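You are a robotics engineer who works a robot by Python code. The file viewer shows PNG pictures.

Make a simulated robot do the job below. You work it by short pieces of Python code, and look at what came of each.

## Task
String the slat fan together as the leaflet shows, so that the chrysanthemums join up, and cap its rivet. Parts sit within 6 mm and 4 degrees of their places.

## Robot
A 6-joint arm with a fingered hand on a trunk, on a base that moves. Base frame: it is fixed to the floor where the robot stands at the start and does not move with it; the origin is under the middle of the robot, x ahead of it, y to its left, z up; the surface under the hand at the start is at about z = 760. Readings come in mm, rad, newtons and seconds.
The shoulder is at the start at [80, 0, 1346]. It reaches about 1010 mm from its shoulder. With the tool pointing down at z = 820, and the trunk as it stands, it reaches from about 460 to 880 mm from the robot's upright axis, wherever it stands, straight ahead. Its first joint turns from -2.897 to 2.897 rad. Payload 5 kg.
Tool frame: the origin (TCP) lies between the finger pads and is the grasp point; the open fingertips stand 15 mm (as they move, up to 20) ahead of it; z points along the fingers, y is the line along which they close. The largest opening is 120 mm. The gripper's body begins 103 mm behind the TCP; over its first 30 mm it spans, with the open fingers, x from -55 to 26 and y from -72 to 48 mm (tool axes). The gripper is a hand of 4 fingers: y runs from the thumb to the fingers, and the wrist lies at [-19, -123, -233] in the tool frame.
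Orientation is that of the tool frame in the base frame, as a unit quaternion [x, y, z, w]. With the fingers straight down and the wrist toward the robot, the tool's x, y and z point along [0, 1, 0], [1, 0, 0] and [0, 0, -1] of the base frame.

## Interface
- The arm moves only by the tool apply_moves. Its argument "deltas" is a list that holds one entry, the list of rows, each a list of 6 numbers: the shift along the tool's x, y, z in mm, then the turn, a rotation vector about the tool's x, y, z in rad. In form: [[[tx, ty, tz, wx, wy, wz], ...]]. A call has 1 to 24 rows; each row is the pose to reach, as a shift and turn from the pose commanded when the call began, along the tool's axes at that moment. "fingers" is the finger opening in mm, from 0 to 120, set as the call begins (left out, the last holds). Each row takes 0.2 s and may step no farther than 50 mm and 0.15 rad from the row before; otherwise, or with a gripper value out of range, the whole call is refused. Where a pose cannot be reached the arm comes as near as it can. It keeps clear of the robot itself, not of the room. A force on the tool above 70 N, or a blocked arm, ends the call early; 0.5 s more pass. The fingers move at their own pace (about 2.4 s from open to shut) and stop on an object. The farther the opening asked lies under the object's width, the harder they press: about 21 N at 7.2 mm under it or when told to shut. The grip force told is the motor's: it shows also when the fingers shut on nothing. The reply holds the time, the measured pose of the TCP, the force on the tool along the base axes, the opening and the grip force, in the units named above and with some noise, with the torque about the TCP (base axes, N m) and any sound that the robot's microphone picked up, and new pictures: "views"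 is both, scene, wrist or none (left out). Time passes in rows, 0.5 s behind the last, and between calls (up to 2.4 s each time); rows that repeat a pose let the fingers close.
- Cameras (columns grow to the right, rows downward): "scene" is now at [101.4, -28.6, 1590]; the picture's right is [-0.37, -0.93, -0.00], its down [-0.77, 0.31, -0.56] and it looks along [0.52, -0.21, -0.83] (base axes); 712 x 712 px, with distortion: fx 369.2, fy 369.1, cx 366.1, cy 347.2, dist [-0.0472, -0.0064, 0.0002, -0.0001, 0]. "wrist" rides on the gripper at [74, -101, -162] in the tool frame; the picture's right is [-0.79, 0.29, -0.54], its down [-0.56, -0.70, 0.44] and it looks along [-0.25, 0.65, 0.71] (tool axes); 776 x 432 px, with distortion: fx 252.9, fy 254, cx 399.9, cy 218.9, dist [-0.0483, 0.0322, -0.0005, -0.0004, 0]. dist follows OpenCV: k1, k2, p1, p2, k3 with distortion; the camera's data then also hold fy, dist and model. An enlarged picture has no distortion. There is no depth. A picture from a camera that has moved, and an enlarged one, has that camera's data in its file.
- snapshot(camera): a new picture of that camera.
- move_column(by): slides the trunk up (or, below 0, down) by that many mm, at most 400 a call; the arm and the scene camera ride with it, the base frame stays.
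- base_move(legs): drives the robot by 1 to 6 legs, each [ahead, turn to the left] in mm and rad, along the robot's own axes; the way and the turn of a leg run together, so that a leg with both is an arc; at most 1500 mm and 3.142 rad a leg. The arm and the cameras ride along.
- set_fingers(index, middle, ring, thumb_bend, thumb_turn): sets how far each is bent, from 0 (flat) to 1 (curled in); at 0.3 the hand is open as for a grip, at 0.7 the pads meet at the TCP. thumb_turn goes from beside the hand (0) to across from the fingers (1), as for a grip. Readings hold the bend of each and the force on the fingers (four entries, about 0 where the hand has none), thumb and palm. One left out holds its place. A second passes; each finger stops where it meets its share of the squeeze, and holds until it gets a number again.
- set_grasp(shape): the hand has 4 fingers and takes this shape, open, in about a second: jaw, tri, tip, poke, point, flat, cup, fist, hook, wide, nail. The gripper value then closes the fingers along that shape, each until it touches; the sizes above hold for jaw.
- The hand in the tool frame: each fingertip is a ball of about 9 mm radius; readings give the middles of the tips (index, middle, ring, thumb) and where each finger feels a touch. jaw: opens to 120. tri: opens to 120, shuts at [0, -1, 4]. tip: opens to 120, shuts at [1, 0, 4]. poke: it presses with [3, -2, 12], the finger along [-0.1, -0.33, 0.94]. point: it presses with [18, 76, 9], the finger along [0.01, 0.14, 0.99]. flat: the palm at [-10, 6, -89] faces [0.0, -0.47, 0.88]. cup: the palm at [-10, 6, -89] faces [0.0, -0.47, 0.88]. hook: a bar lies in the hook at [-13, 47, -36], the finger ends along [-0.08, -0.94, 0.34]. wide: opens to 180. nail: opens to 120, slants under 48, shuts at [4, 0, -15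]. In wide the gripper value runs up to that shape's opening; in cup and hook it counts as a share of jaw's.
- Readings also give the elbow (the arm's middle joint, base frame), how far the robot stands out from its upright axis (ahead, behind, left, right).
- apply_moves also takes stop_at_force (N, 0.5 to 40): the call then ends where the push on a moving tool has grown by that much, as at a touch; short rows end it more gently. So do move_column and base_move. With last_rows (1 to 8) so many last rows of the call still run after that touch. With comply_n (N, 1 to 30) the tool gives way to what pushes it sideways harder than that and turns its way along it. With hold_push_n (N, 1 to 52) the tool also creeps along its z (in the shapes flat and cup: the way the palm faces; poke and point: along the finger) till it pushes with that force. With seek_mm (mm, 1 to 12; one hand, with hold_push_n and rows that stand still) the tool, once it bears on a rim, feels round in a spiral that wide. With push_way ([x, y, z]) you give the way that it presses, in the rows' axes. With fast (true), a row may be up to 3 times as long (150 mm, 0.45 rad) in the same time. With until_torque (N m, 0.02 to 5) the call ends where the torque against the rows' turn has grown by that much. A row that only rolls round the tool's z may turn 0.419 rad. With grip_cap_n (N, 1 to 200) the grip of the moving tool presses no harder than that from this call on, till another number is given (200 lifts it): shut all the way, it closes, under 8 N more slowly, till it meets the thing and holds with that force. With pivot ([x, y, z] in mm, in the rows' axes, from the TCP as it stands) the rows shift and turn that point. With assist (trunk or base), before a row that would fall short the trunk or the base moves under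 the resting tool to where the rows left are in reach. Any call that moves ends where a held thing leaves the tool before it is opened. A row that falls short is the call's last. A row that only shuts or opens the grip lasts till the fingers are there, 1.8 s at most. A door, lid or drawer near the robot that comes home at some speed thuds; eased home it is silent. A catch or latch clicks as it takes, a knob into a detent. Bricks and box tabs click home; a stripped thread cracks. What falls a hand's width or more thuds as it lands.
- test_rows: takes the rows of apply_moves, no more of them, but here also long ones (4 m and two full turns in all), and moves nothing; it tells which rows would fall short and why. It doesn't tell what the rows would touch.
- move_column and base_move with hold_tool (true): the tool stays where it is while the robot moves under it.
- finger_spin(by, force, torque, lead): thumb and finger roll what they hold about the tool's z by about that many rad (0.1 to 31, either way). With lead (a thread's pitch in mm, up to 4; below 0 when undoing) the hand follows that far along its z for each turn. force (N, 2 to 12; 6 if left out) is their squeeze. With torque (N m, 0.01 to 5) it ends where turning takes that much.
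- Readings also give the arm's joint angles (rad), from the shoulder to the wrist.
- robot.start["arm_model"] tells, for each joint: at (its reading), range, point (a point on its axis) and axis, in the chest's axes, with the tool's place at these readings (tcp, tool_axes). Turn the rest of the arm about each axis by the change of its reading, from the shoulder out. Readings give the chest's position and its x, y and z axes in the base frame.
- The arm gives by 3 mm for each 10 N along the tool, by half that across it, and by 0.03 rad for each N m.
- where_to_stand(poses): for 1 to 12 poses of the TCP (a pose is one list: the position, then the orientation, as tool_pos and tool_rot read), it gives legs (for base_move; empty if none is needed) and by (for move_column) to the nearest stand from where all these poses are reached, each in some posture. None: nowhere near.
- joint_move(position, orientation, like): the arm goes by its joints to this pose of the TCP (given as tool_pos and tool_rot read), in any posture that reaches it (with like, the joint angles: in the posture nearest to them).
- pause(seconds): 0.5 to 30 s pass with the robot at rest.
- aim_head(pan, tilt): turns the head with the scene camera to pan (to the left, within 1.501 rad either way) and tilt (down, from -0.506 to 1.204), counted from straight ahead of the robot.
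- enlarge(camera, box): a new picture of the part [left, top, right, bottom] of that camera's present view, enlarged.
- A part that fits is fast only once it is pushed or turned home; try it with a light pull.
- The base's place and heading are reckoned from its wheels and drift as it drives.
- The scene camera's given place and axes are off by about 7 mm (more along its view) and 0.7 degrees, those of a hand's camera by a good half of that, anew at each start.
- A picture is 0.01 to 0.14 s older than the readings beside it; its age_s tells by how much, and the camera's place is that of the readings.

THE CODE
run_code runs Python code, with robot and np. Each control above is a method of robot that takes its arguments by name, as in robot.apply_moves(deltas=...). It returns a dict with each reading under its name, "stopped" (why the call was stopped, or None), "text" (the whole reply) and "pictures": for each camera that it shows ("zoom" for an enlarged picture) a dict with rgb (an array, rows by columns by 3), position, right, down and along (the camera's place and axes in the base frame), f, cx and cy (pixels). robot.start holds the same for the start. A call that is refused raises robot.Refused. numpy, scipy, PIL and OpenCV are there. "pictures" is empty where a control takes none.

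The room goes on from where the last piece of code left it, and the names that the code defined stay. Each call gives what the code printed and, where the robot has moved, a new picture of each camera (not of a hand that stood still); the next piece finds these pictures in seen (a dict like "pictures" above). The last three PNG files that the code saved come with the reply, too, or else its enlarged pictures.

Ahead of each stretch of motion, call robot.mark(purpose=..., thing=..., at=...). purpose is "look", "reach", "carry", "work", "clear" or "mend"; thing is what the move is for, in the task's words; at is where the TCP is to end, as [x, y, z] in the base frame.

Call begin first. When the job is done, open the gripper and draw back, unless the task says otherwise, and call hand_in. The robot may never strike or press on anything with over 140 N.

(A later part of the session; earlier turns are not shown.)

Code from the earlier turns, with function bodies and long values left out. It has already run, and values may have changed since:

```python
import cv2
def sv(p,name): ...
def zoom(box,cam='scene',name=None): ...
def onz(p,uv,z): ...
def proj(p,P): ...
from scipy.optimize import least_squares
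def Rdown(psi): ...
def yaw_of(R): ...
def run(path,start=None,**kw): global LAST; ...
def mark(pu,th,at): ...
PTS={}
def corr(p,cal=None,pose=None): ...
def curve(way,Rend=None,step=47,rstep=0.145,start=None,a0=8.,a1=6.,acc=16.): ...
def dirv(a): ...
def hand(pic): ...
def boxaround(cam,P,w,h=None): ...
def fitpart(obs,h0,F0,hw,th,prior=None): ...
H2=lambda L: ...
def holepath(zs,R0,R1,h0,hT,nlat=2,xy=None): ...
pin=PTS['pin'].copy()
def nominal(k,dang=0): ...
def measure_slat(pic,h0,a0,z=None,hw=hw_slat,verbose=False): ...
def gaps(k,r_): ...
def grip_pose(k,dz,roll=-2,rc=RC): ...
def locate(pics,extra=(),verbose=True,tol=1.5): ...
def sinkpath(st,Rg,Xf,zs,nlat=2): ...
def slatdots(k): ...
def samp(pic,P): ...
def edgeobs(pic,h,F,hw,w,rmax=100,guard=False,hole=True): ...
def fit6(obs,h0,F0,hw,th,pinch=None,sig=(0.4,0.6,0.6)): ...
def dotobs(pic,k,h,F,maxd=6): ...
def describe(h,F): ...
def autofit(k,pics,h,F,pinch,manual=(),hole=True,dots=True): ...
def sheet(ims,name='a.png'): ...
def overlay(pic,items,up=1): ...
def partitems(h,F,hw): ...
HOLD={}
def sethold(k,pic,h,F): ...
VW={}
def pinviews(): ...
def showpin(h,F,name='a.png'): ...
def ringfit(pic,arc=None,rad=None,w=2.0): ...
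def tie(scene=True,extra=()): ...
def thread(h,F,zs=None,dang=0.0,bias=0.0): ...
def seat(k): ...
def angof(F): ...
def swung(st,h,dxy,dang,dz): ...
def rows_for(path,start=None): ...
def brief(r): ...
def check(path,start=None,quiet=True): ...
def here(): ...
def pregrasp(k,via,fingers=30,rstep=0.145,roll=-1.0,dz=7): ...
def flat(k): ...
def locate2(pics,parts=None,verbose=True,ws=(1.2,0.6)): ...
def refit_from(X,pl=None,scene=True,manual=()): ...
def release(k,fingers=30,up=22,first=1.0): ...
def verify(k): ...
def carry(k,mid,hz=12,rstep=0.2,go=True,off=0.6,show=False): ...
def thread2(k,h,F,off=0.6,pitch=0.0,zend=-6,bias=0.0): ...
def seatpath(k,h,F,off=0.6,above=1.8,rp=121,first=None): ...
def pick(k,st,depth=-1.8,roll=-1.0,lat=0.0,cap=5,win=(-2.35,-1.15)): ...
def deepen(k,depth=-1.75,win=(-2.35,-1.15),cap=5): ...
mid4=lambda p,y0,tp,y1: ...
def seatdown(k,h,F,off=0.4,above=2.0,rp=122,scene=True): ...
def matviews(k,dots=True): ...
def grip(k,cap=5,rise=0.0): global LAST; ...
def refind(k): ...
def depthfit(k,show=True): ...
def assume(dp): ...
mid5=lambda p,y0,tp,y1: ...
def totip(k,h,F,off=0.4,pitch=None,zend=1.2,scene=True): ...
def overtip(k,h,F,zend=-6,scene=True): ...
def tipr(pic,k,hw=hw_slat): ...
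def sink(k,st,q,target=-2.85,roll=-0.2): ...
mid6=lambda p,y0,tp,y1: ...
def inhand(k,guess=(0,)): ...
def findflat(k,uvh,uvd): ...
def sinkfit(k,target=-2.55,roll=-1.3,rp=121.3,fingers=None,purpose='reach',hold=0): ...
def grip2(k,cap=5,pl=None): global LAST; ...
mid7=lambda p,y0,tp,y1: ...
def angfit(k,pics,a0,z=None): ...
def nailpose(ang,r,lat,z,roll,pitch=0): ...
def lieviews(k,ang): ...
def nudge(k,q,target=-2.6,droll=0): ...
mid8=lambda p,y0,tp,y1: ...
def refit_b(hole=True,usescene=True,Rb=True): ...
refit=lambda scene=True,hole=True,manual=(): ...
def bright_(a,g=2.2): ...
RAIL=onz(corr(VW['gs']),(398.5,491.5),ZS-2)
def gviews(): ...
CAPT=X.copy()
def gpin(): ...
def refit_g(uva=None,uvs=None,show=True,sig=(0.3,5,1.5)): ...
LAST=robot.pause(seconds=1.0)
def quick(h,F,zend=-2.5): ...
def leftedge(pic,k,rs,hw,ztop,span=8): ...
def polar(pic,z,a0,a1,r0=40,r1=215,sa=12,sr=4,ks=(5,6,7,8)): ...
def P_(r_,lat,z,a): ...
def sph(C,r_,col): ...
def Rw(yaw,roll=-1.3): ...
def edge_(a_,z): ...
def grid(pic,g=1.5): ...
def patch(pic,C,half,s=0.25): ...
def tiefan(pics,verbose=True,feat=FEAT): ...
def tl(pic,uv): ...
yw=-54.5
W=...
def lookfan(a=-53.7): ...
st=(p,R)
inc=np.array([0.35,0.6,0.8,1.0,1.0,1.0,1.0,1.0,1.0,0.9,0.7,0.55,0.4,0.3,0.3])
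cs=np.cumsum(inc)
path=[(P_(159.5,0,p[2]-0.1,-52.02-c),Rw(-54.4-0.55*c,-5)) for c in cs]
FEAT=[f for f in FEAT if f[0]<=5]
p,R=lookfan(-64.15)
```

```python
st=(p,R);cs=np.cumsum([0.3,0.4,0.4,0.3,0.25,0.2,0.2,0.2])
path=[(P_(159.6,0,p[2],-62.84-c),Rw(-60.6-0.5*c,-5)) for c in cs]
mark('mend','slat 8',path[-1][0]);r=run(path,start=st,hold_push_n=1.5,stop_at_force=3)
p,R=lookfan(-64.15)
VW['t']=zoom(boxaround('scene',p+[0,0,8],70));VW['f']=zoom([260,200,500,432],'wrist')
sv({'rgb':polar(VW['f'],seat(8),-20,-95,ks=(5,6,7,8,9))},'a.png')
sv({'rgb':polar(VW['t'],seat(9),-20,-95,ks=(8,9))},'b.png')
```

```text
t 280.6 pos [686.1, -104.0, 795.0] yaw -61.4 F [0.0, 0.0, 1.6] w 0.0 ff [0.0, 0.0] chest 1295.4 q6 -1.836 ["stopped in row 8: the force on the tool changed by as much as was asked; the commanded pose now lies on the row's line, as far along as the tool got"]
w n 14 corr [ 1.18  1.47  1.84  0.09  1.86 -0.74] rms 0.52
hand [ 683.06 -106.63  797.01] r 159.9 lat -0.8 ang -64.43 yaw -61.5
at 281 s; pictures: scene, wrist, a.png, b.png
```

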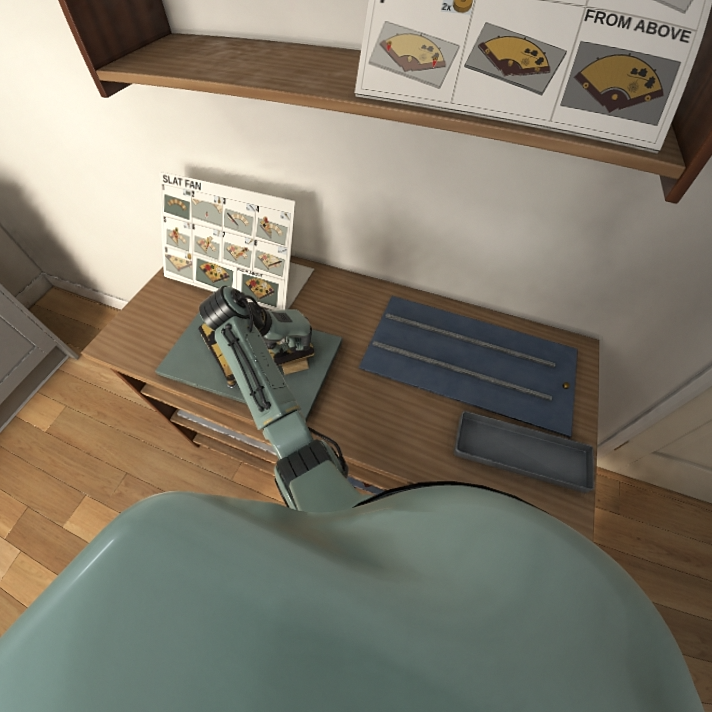

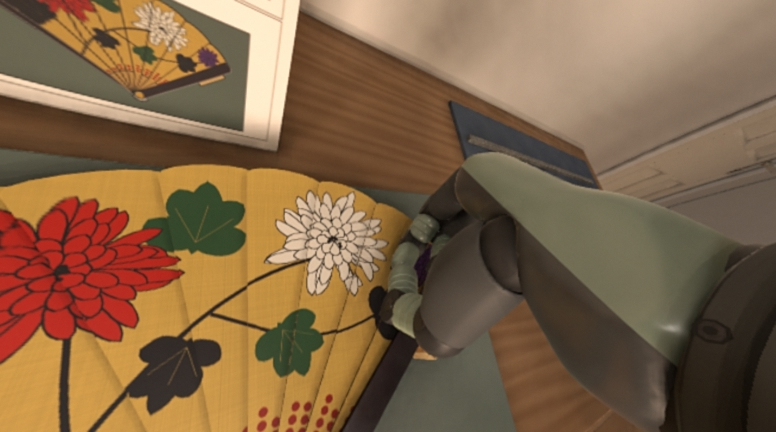

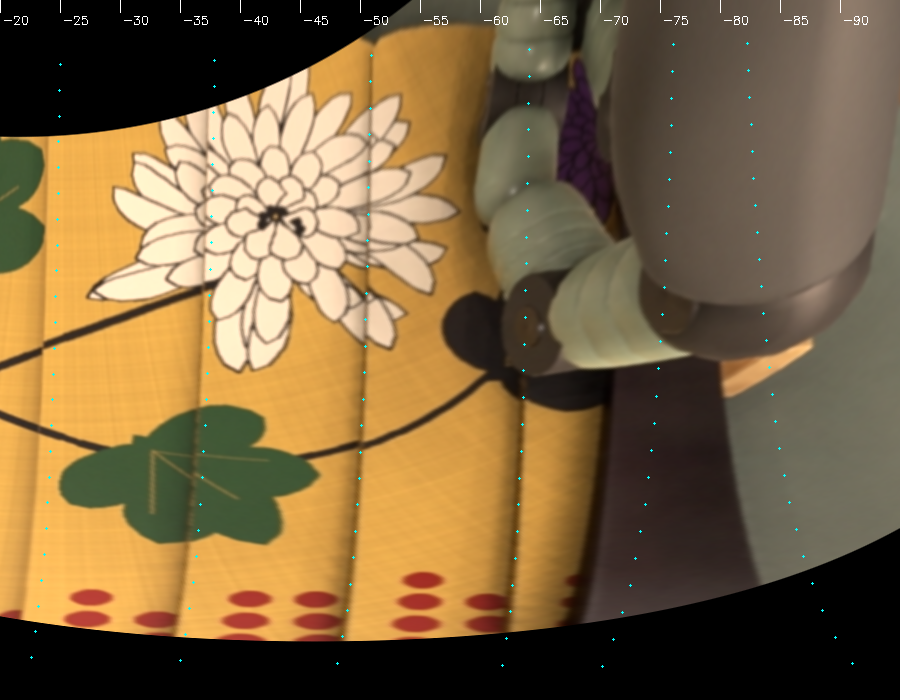

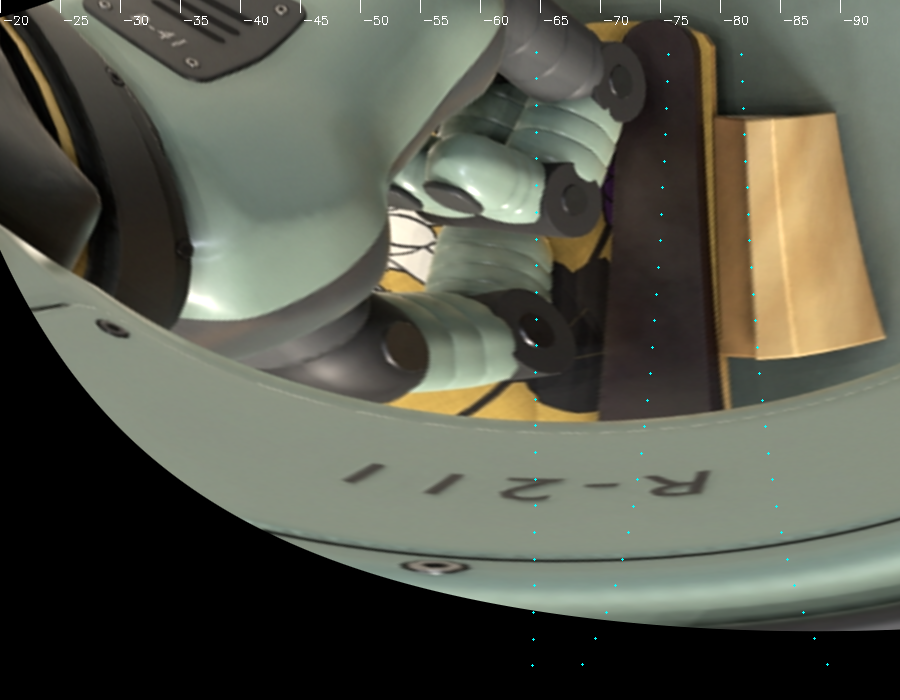

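```python
st=(p,R)
W=[(-64.25,799.0),(-64.3,801.2),(-65.4,802),(-67.2,801.5),(-68.9,800.2),(-70.0,799.4),(-70.8,799.2),(-71.4,799.2),(-71.9,799.2),(-72.4,799.2),(-72.9,799.2),(-73.4,799.2),(-73.9,799.2),(-74.3,799.2),(-74.7,799.2),(-75.0,799.2),(-75.3,799.2)]
path=[(P_(159,0,z,a_),Rw(-61.5+(a_+64.4)*0.4,-5)) for a_,z in W]
check(path);mark('mend','second guard',path[-1][0]);r=run(path,start=st,stop_at_force=4.5)
p,R=lookfan(-75.1)
VW['t']=zoom(boxaround('scene',p+[0,0,8],70));VW['f']=zoom([260,200,500,432],'wrist')
sv({'rgb':polar(VW['f'],seat(9),-20,-95,ks=(5,6,7,8,9))},'a.png')
sv({'rgb':polar(VW['t'],seat(9),-20,-95,ks=(8,9))},'b.png')
```

```text
17 rows; min margins [141.7    0.09 941.23] [ 0 16 16]
t 284.3 pos [655.8, -115.4, 799.1] yaw -65.6 F [0.3, -0.2, 0.2] w 0.0 ff [0.1, 0.0] chest 1295.4 q6 -1.911 []
w n 11 corr [ 0.57 -0.07  0.28  0.03  0.27  0.41] rms 0.36
hand [ 653.77 -116.21  800.41] r 158.8 lat -1.2 ang -75.52 yaw -65.6
at 284 s; pictures: scene, wrist, a.png, b.png
```

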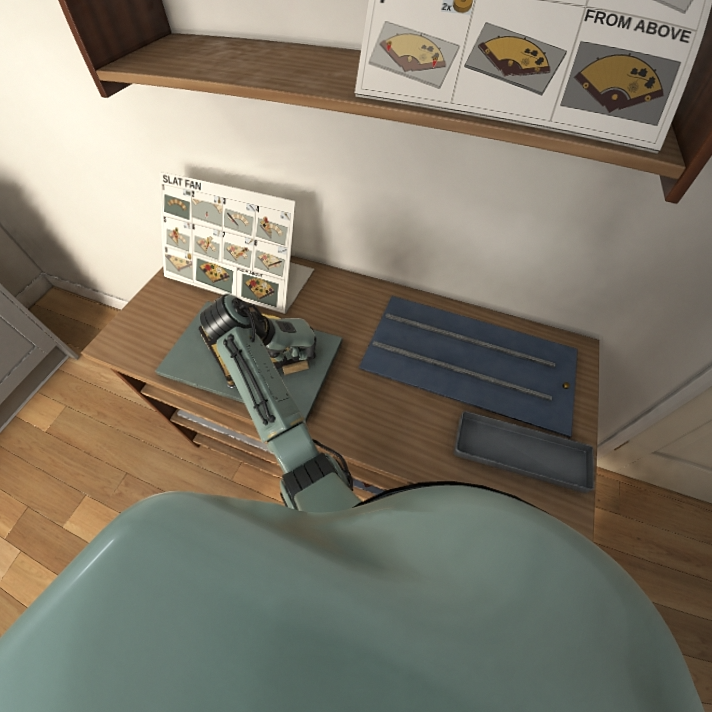

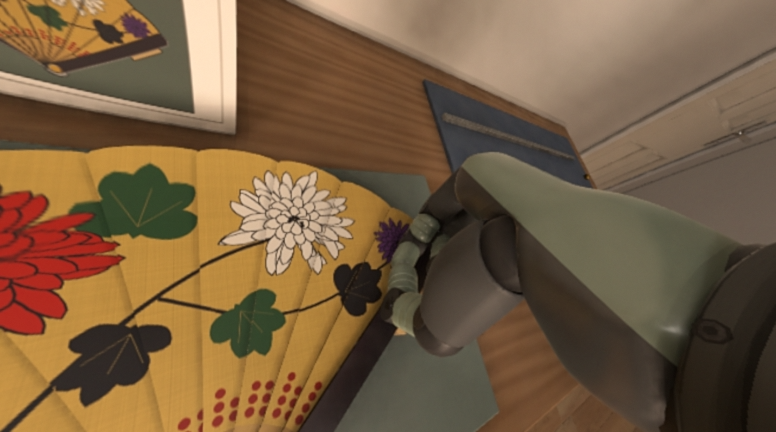

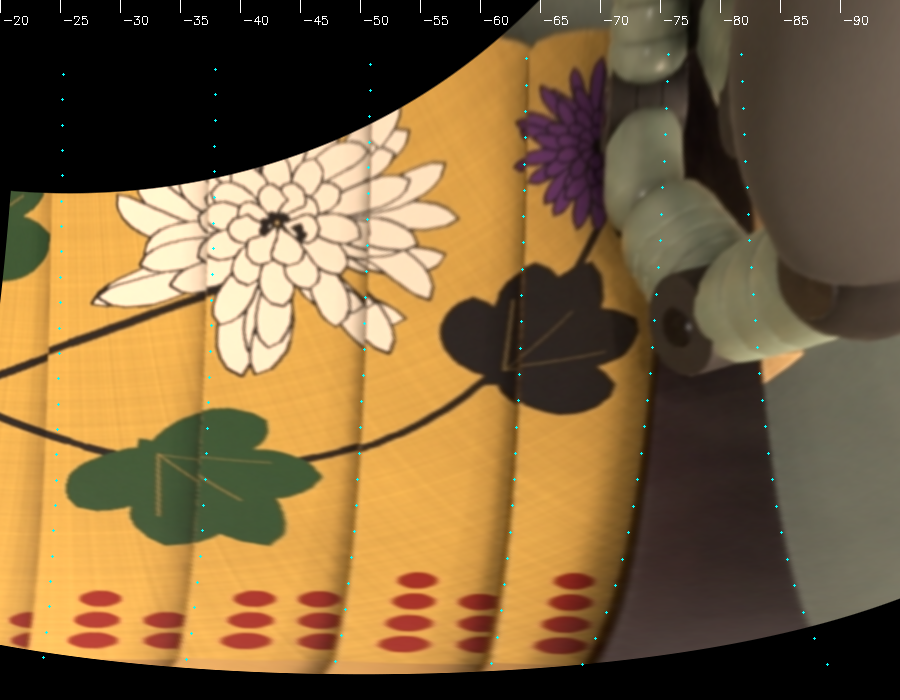

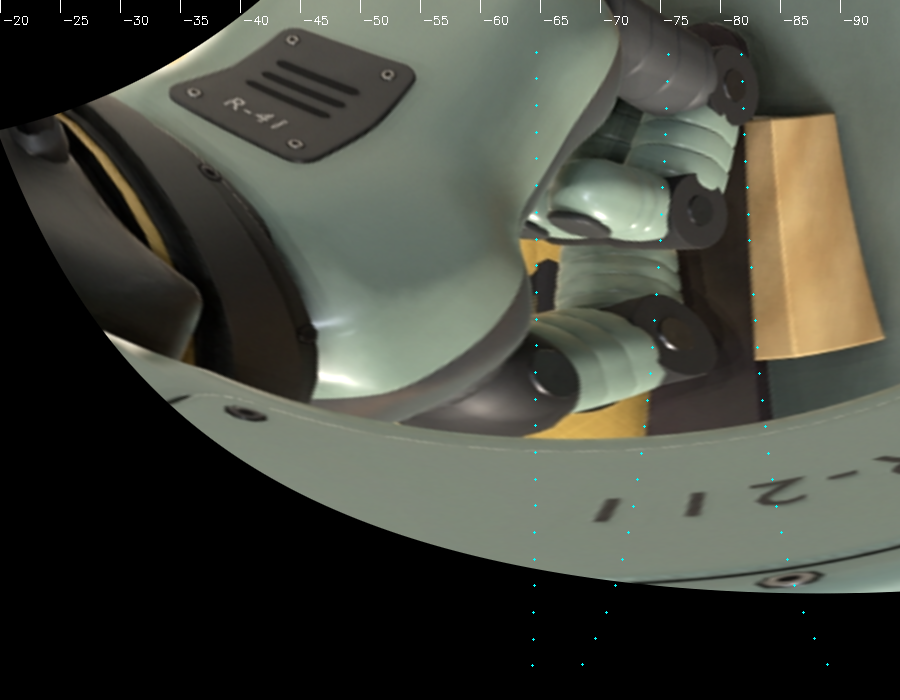

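```python
VW['cap']=zoom(boxaround('scene',CAPT,24));sv({'rgb':overlay(VW['cap'],[('circ',CAPT,7),('circ',CAPT-[0,0,8.5],7,(255,0,0))])},'a.png')
z=zoom([162,245,200,283],'scene','b.png')
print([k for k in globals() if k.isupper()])
print(HOLD.keys(),RAIL,CAPT,PTS['cap'])
for yw in (-50,-35,-20,-5,10):
    T=CAPT+[0,0,20];path=curve([(640,-160,850,-60),(560,-500,860,(yw-60)/2),tuple(T)+(yw,)],start=(p+[0,0,20],R));print(yw,end=' ');check(path+[(CAPT-[0,0,8],Rdown(yw))])
```

```text
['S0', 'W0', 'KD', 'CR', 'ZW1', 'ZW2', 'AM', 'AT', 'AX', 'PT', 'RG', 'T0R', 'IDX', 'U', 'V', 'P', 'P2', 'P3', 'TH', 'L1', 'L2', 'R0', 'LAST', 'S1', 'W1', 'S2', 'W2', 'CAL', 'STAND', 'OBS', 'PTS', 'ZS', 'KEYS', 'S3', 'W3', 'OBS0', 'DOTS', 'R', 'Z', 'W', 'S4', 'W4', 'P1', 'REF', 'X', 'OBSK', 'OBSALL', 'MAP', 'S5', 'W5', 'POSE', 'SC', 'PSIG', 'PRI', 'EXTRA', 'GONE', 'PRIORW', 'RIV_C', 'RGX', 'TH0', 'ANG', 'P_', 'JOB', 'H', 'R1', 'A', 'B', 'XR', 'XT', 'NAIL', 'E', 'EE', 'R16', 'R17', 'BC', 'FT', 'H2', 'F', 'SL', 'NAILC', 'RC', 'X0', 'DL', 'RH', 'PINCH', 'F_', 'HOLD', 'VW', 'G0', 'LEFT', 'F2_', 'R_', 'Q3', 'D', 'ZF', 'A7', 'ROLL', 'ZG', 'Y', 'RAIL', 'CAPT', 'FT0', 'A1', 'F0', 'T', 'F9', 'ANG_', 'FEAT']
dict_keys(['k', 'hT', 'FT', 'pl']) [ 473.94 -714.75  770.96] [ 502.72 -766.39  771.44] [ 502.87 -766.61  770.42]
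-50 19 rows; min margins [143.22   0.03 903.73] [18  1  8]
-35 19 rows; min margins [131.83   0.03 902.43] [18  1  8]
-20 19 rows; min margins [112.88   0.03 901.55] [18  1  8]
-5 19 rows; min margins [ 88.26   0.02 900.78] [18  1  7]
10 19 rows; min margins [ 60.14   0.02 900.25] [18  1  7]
at 284 s; pictures: a.png, b.png
```

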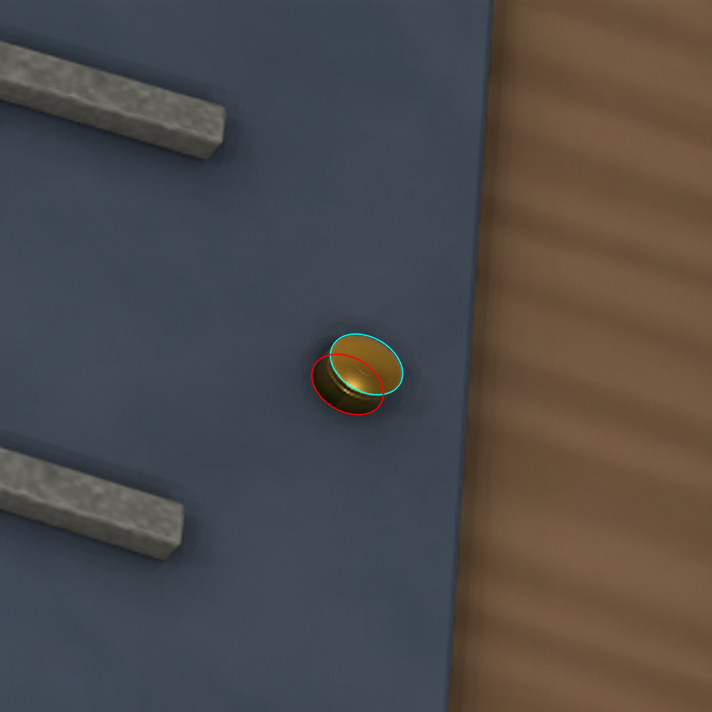

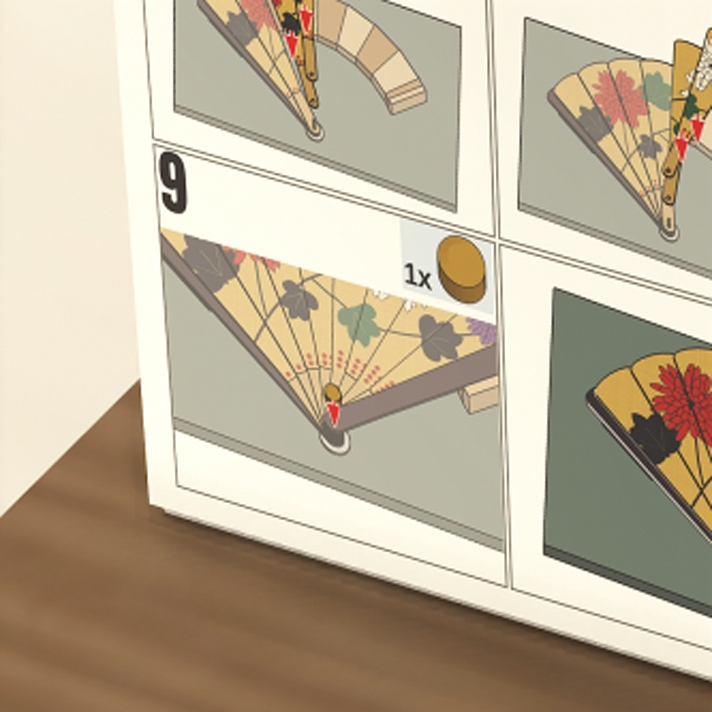

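```python
st=(p,R);MID=np.array([4.5,-1.5,0.]);yw=-30
Rc_=Rw(yw,-1.3);T=CAPT-Rc_@MID;T[2]=787
p1=p+2.0*dirv(15)+[0,0,5]
path=[(p1,R)]+curve([(p1[0]+3,p1[1]+1,826,-61),(635,-230,858,-48),(560,-560,858,-35),(T[0]+3,T[1]+12,820,yw),tuple(T)+(yw,)],Rc_,start=(p1,R),a0=14)
check(path);print([tuple(np.round(q)) for q,_ in path[:5]])
mark('reach','cap',CAPT-[0,0,8]);r=run(path,start=st,fingers=25)
VW['b']=zoom([290,200,530,432],'wrist','a.png');p,R=hand(VW['b']);print(p,LAST['fingertips'])
VW['s']=zoom(boxaround('scene',pin+90*dirv(-25),150),'scene','b.png')
```

```text
20 rows; min margins [131.1    0.08 904.91] [19  2  8]
[(np.float64(656.0), np.float64(-116.0), np.float64(805.0)), (np.float64(658.0), np.float64(-115.0), np.float64(817.0)), (np.float64(657.0), np.float64(-123.0), np.float64(835.0)), (np.float64(649.0), np.float64(-164.0), np.float64(850.0)), (np.float64(640.0), np.float64(-208.0), np.float64(857.0))]
t 288.8 pos [503.0, -768.8, 786.1] yaw -30.2 F [0.0, 0.3, 0.3] w 24.9 ff [0.0, 0.1] chest 1295.4 q6 -1.344 []
[ 501.7  -770.57  787.04] [[3.4, 22.2, -15.3], [-10.6, -3.9, -55.9], [-32.6, -8.9, -64.9], [2.4, -22.5, -15.8]]
at 289 s; pictures: scene, wrist, a.png, b.png
```

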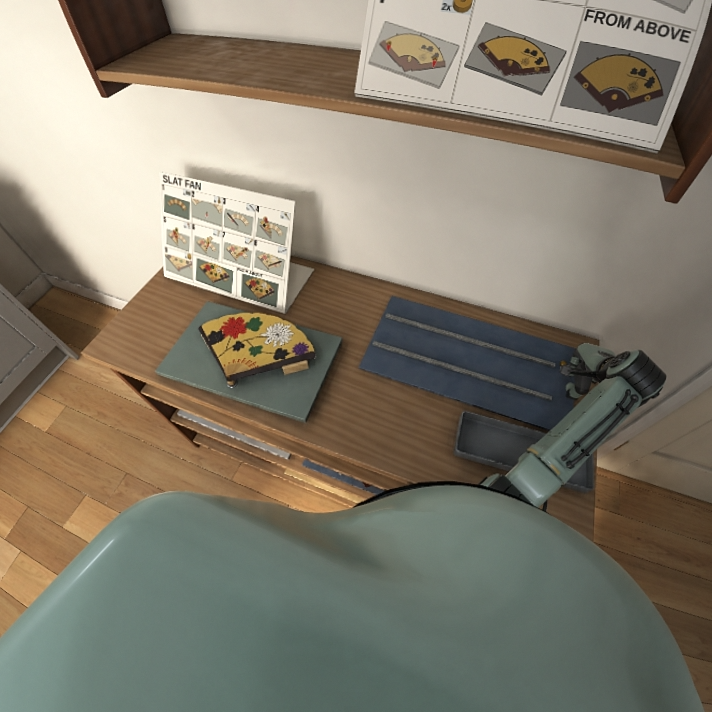

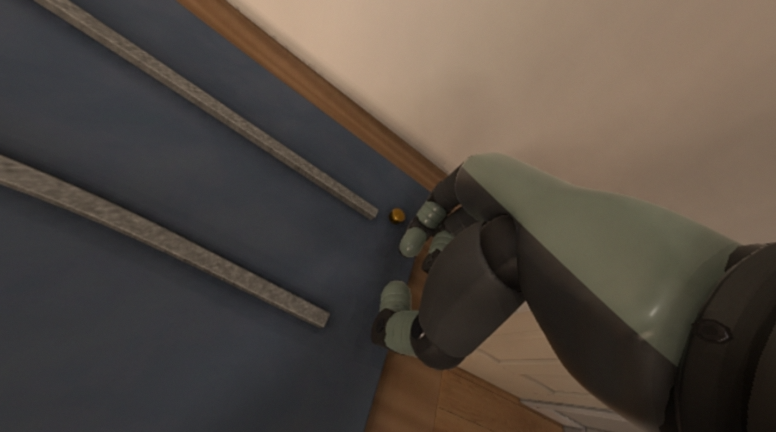

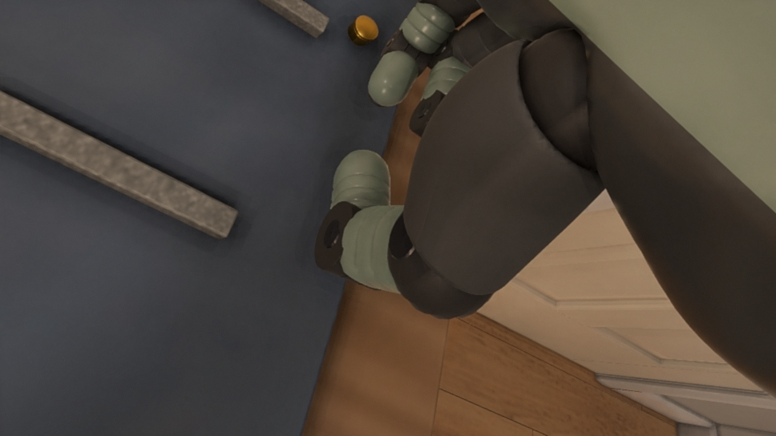

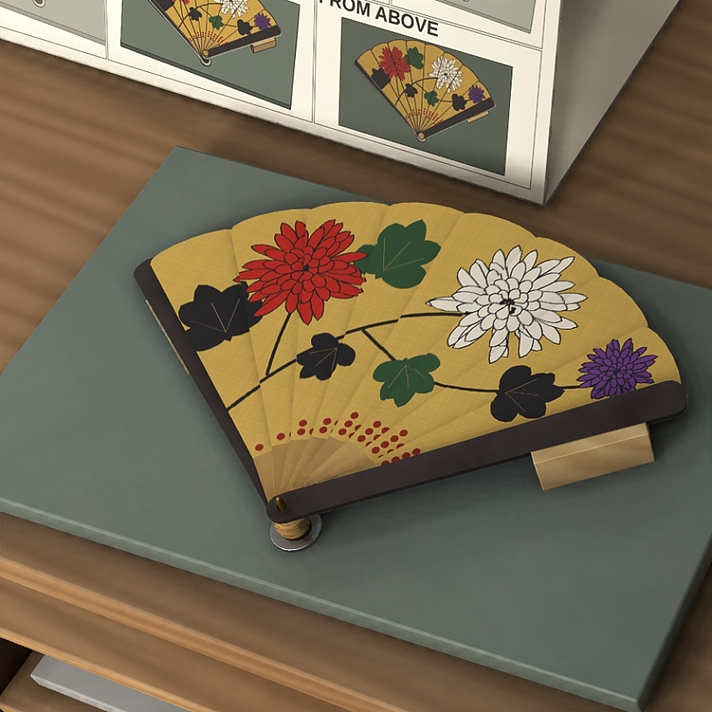

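```python
print(LAST['text']);print([tuple(np.round(q).astype(int)) for q,_ in path[-8:]])
VW['cap']=zoom(boxaround('scene',CAPT+[20,10,0],70));sv({'rgb':overlay(VW['cap'],[('circ',CAPT,7),('circ',CAPT-[0,0,8.5],7,(255,0,0)),('circ',RAIL,3)])},'a.png')
VW['f']=zoom([350,190,440,250],'wrist');sv({'rgb':grid(VW['f'])},'b.png')
sv({'rgb':overlay(VW['b'],[('circ',CAPT,7),('circ',RAIL,3)])},'c.png')
print(onz(corr(VW['b']),(366,28),771.4),onz(corr(VW['b']),(323,19),771),onz(corr(VW['b']),(233,218),771))
```

```text
time: 288.8
tool_pos: [503.0, -768.8, 786.1]
tool_rot: [0.867, 0.499, -0.007, -0.01]
wrist_force: [0.0, 0.3, 0.3]
wrist_torque: [0.0, 0.02, -0.01]
gripper_width: 24.9
gripper_force: 0.1
shape: nail
bend: [0.72, 0.93, 0.95, 0.48, 1.0]
finger forces: [0.0, 0.0, 0.0, 0.0, 0.1, 0.0]
fingertips: [[3.4, 22.2, -15.3], [-10.6, -3.9, -55.9], [-32.6, -8.9, -64.9], [2.4, -22.5, -15.8]]
joint angles: [0.29, 0.471, 0.0, 1.422, 0.297, -1.344, -0.499]
elbow: [221.1, -438.4, 951.0]
joints allow a turn about the tool's z of: [2.269, -1.222]
trunk travel left (down, up): [-575.0, 265.0]
robot x, y, heading: [51.0, -194.4, -0.752]
stands out: [792.0, 296.0, 338.0, 338.0]
chest position: [51.1, -194.3, 1295.4]
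chest axes: [[0.7326, -0.6806, -0.0001], [0.6806, 0.7326, 0.0001], [-0.0001, -0.0001, 1.0]]
head pan, tilt: [0.618, 0.97]
[(np.int64(559), np.int64(-562), np.int64(858)), (np.int64(548), np.int64(-606), np.int64(856)), (np.int64(536), np.int64(-650), np.int64(851)), (np.int64(523), np.int64(-693), np.int64(844)), (np.int64(511), np.int64(-735), np.int64(833)), (np.int64(504), np.int64(-764), np.int64(813)), (np.int64(502), np.int64(-770), np.int64(793)), (np.int64(502), np.int64(-771), np.int64(787))]
[ 563.53 -786.6   771.4 ] [ 564.98 -761.79  771.  ] [ 476.45 -715.57  771.  ]
at 289 s; pictures: a.png, b.png, c.png
```

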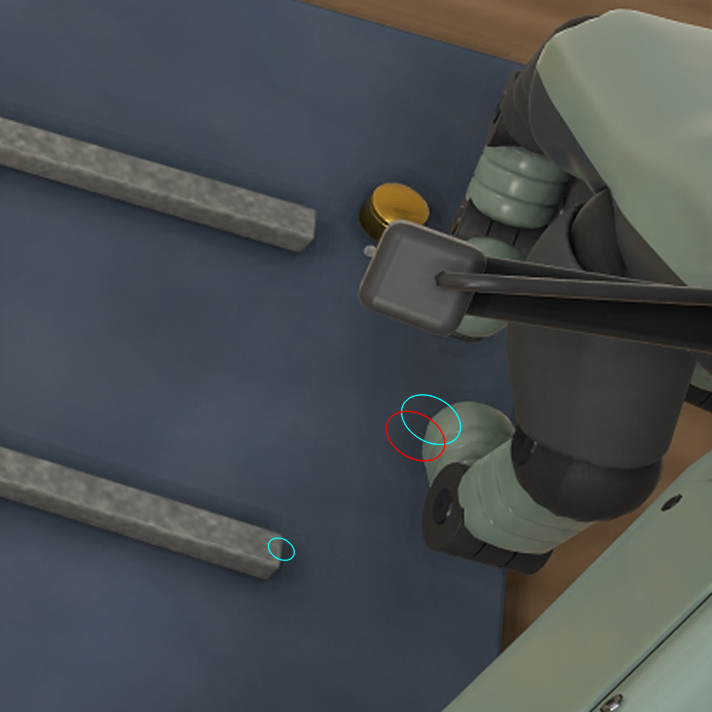

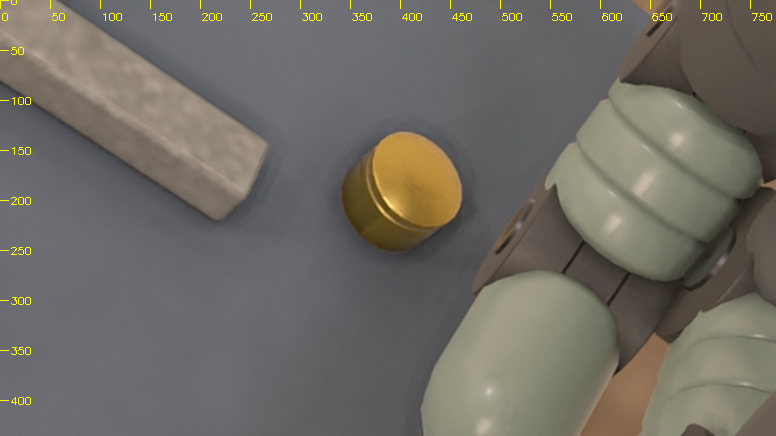

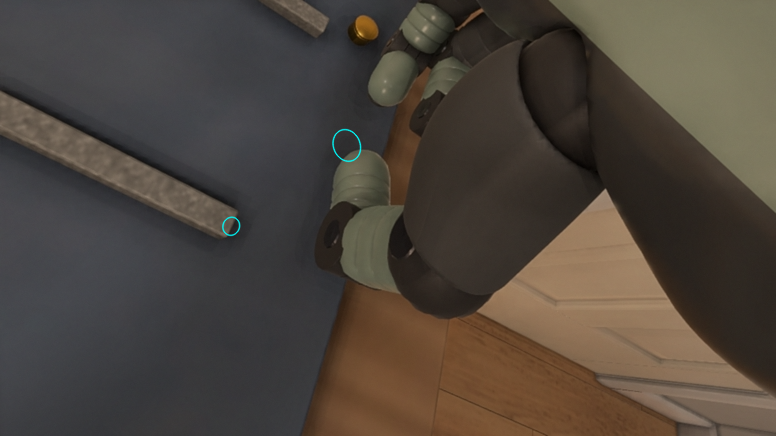

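```python
def capfit(pics,C0,rad=7.0,hgt=8.5,fixz=None,bounds=None,show=False):
    """fit the silhouette of a standing cylinder (gold against the rest)"""
    C=np.array(C0,float)
    def sil(pic,C):
        t=np.linspace(0,2*np.pi,60,endpoint=False);c=np.stack([np.cos(t),np.sin(t),0*t],1)
        P=np.vstack([C+(rad-0.5)*c,C+rad*c-[0,0,0.9],C+rad*c-[0,0,hgt]]);return cv2.convexHull(proj(corr(pic),P).astype(np.float32))
    pts=[]
    for pic in pics:
        im=cv2.GaussianBlur(pic['rgb'].astype(np.float32),(0,0),1);m=((im[...,0]-im[...,2])/(im[...,0]+im[...,2]+20)>0.25).astype(np.uint8)
        m=cv2.morphologyEx(m,cv2.MORPH_CLOSE,np.ones((5,5),np.uint8));n,lab,stt,cen=cv2.connectedComponentsWithStats(m);u=proj(corr(pic),C-[0,0,3])[0]
        j=min([i for i in range(1,n) if stt[i,4]>300],key=lambda i:np.linalg.norm(cen[i]-u))
        cs=max(cv2.findContours((lab==j).astype(np.uint8),cv2.RETR_EXTERNAL,cv2.CHAIN_APPROX_NONE)[0],key=len)[::3,0].astype(float);pts.append(cs)
    def f(x):
        Cx=np.r_[x[:2],x[2] if fixz is None else fixz];o=[]
        for pic,cs in zip(pics,pts):
            h=sil(pic,Cx);sc=np.linalg.norm(proj(corr(pic),Cx+0.5*np.array(corr(pic)['right']))[0]-proj(corr(pic),Cx-0.5*np.array(corr(pic)['right']))[0])
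            o+=[cv2.pointPolygonTest(h,(float(a),float(b)),True)/sc for a,b in cs]
        return np.array(o)
    x=C.copy()
    for fs in (2,0.4,0.15): s=least_squares(f,x,loss='cauchy',f_scale=fs,diff_step=None,x_scale=1,jac=lambda x:np.stack([(f(x+0.05*e)-f(x-0.05*e))/0.1 for e in np.eye(3)],1));x=s.x
    C=np.r_[x[:2],x[2] if fixz is None else fixz];print('cap',C,'med %.2f'%np.median(np.abs(s.fun)))
    if show:
        ims=[]
        for pic,cs in zip(pics,pts):
            im=pic['rgb'].copy();cv2.polylines(im,[np.round(sil(pic,C)*16).astype(np.int32)],True,(0,255,255),1,cv2.LINE_AA,4)
            for a,b in cs: im[int(b),int(a)]=(255,0,0)
            ims.append(im)
        sheet(ims,'c.png')
    return C
VW['cap']=zoom(boxaround('scene',np.array([562,-786,771.]),24))
Cs=capfit([VW['cap']],(562,-786,771.4),fixz=771.4)
Cw=capfit([VW['f']],(562,-786,771.4),fixz=771.4)
Cw2=capfit([VW['f']],(562,-786,771.4))
capfit([VW['f'],VW['cap']],(562,-786,771.4),show=True)
w=seen['wrist'];E1=onz(corr(w),(235,8),760);E2=onz(corr(w),(440,170),760);print(E1,E2);n_=np.cross(E2-E1,[0,0,1]);n_/=np.linalg.norm(n_);print('to table back edge',(E1-Cs)@n_,n_)
```

```text
cap [ 563.43 -786.96  771.4 ] med 0.23
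cap [ 564.42 -787.66  771.4 ] med 0.10
cap [ 564.46 -787.71  771.33] med 0.10
cap [ 564.11 -787.32  771.84] med 0.23
[ 785.35 -627.49  760.  ] [ 649.13 -873.79  760.  ]
to table back edge -117.00969188302932 [-0.88  0.48  0.  ]
at 289 s; pictures: c.png
```

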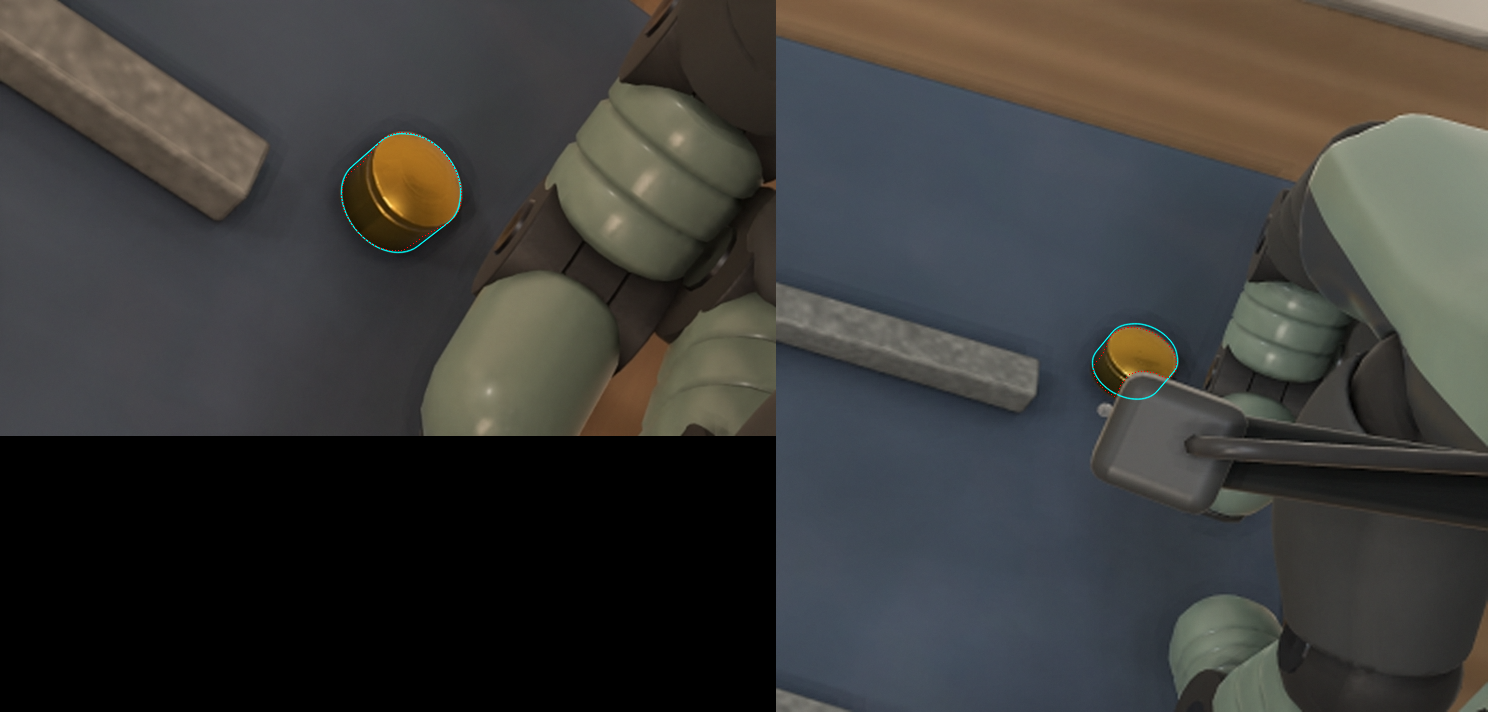

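```python
st=hand(VW['f']);p,R=st;CAP=np.array([564.4,-787.6,771.4]);MID=np.array([3.7,-0.7,0.]);Rc_=Rw(-30,-1.3)
T=CAP-Rc_@MID;T[2]=775.5
fr=np.cumsum([3,7,11,13,12,9,5,2,0.6,0]);fr=fr/fr[-1];zs=[787.3,787.5,787.5,787.3,786.8,786,784,780.5,777.2,775.5]
path=[(np.r_[p[:2]+f*(T-p)[:2],z],Rc_) for f,z in zip(fr,zs)]
check(path);mark('reach','cap',np.r_[T[:2],763]);r=run(path,start=st)
VW['f']=zoom([350,235,450,305],'wrist');p,R=hand(VW['f']);Cw=capfit([VW['f']],CAP,fixz=771.4);print('hand',p,'cap in hand',R.T@(Cw-p),LAST['fingertips'])
VW['cap']=zoom(boxaround('scene',CAP,40))
sv({'rgb':grid(VW['f'])},'a.png');sv({'rgb':grid(VW['cap'])},'b.png')
```

```text
10 rows; min margins [ 81.41   0.66 952.97] [9 0 0]
t 291.0 pos [562.6, -790.2, 774.2] yaw -30.2 F [0.1, -0.5, 0.5] w 24.9 ff [0.1, 0.0] chest 1295.4 q6 -1.203 []
cap [ 563.07 -787.42  771.4 ] med 0.11
hand [ 561.48 -791.05  775.95] cap in hand [ 3.93 -0.34  4.57] [[3.4, 22.2, -15.3], [-10.6, -3.9, -55.9], [-32.6, -8.9, -64.9], [2.4, -22.5, -15.8]]
at 291 s; pictures: scene, wrist, a.png, b.png
```

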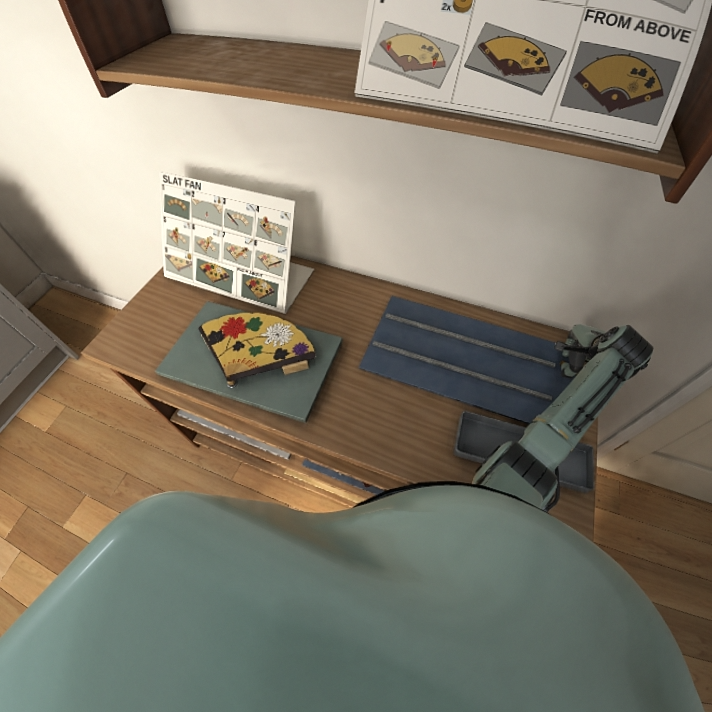

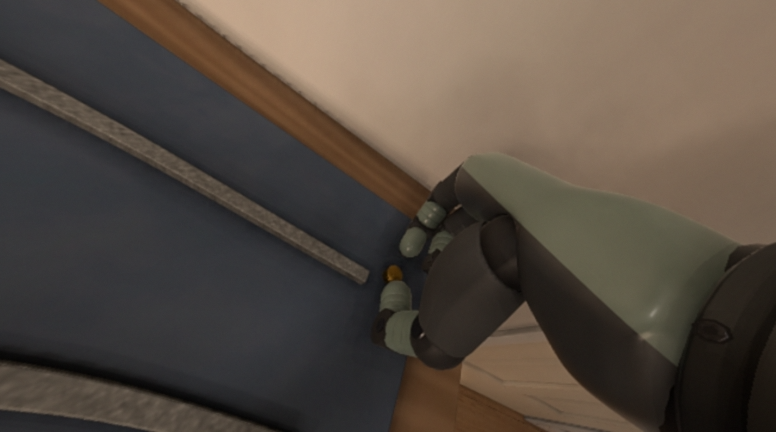

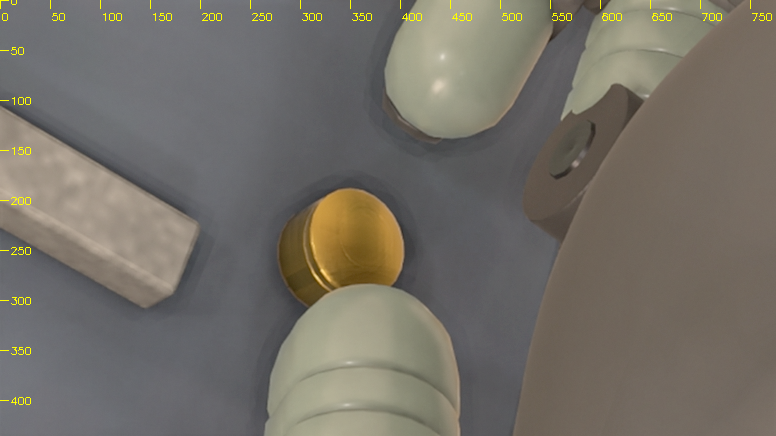

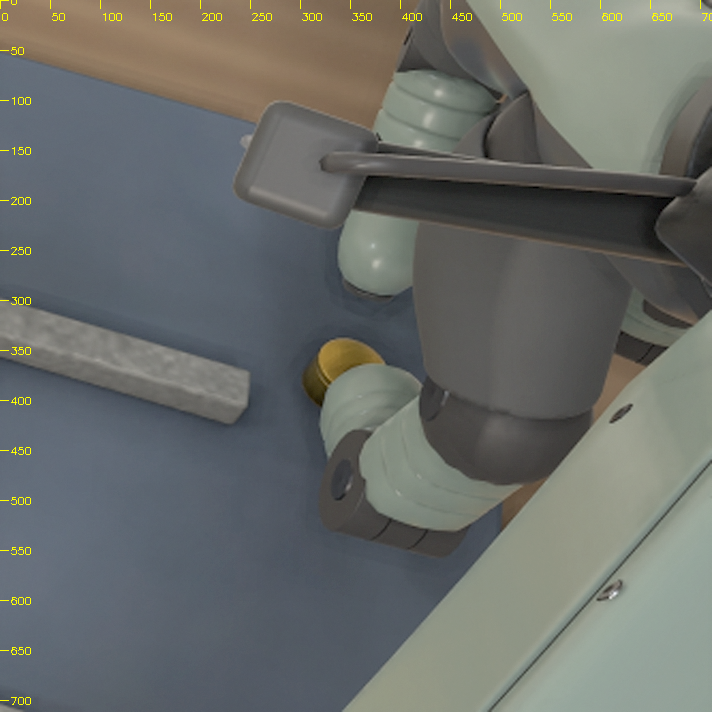

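```python
st=(p,R);T=Cw-Rc_@np.array([3.9,-0.9,0]);xy=p[:2]+0.6*(T-p)[:2]
path=[(np.r_[xy,z],Rc_) for z in (772.5,768.5,766,764.8,764,763.3,762.6,762,761.4)]
mark('reach','cap',np.r_[xy,763]);r=run(path,start=st,stop_at_force=2)
VW['f']=zoom([350,235,450,305],'wrist');p,R=hand(VW['f']);Cw=capfit([VW['f']],Cw,fixz=771.4);print('hand',p,'cap in hand',R.T@(Cw-p),LAST['fingertips'],LAST['finger forces'])
Cw2=capfit([VW['f']],Cw);print(R.T@(Cw2-p))
VW['cap']=zoom(boxaround('scene',CAP,40))
sv({'rgb':grid(VW['f'])},'a.png');sv({'rgb':grid(VW['cap'])},'b.png')
```

```text
t 293.3 pos [564.6, -789.5, 761.8] yaw -29.6 F [-0.5, 0.1, 2.5] w 24.8 ff [1.8, 0.0] chest 1295.4 q6 -1.164 ['touch: [[8.7, 15.8, -5.3], -, -, -]', "stopped in row 9: the force on the tool changed by as much as was asked; the commanded pose now lies on the row's line, as far along as the tool got"]
cap [ 563.47 -786.36  771.4 ] med 0.10
hand [ 562.59 -790.87  763.02] cap in hand [ 4.31 -1.63 -8.38] [[5.1, 21.2, -14.7], [-10.6, -3.9, -55.9], [-32.6, -8.9, -64.9], [2.4, -22.5, -15.8]] [1.8, 0.0, 0.0, 0.1, 0.0, 0.0]
cap [ 563.25 -785.86  772.12] med 0.09
[ 4.63 -2.09 -9.08]
at 293 s; pictures: scene, wrist, a.png, b.png
```

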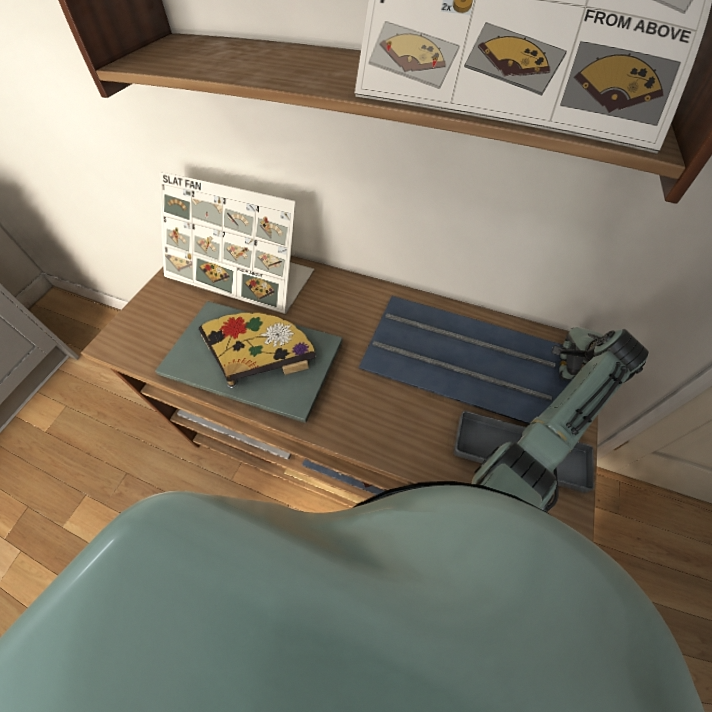

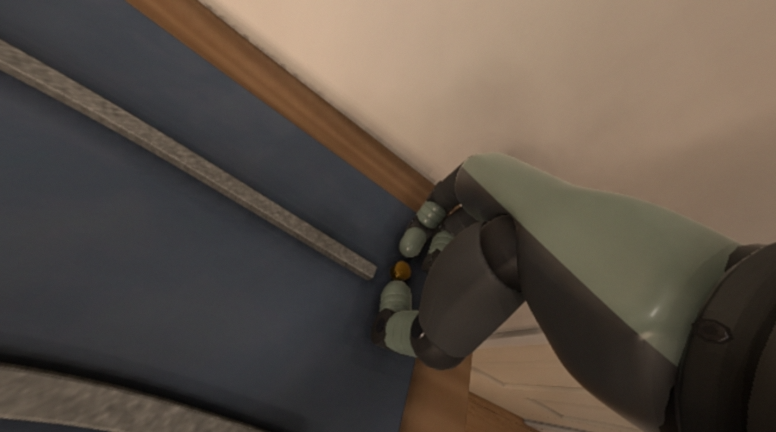

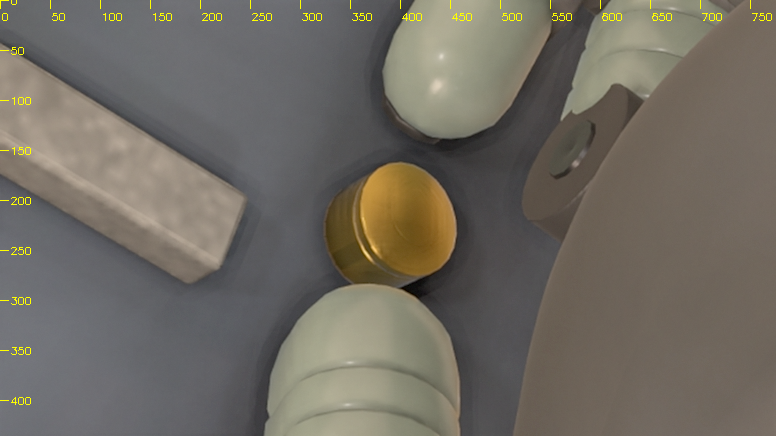

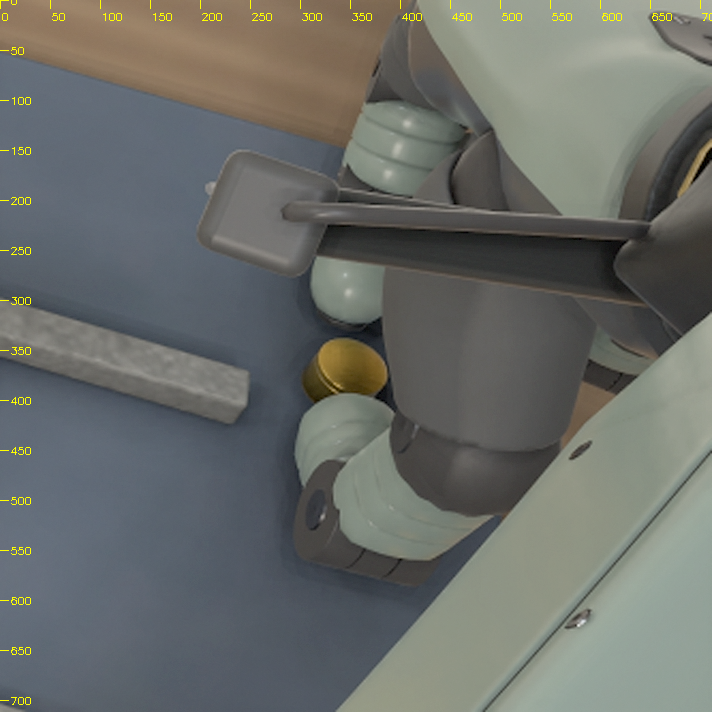

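```python
st=(p,R);Rc_=Rw(-29.6,0.7)
path=[(p+[0,0,-0.2],Rc_)]*5
mark('reach','cap',p);r=run(path,start=st,fingers=0,grip_cap_n=6,hold_push_n=2)
VW['f']=zoom([350,235,450,305],'wrist');p,R=hand(VW['f']);print('hand',p,LAST['fingertips'],LAST['finger forces'],LAST['gripper_force'])
VW['cap']=zoom(boxaround('scene',CAP,40))
sv({'rgb':grid(VW['f'])},'a.png');sv({'rgb':grid(VW['cap'])},'b.png')
```

```text
t 294.8 pos [563.6, -788.9, 762.0] yaw -29.7 F [0.6, 0.1, 1.4] w 9.5 ff [5.3, 4.4] chest 1295.4 q6 -1.145 ['mean force: [0.56, -0.09, 1.22]', 'touch: [[4.5, 5.1, -12.5], -, -, [2.2, -9.3, -14.9]]']
hand [ 562.02 -790.07  762.63] [[4.3, 11.8, -15.3], [-11.0, -4.2, -62.2], [-33.0, -9.4, -70.9], [2.9, -15.8, -16.7]] [5.3, 0.1, 0.1, 0.0, 4.4, 0.0] 5.9
at 295 s; pictures: scene, wrist, a.png, b.png
```

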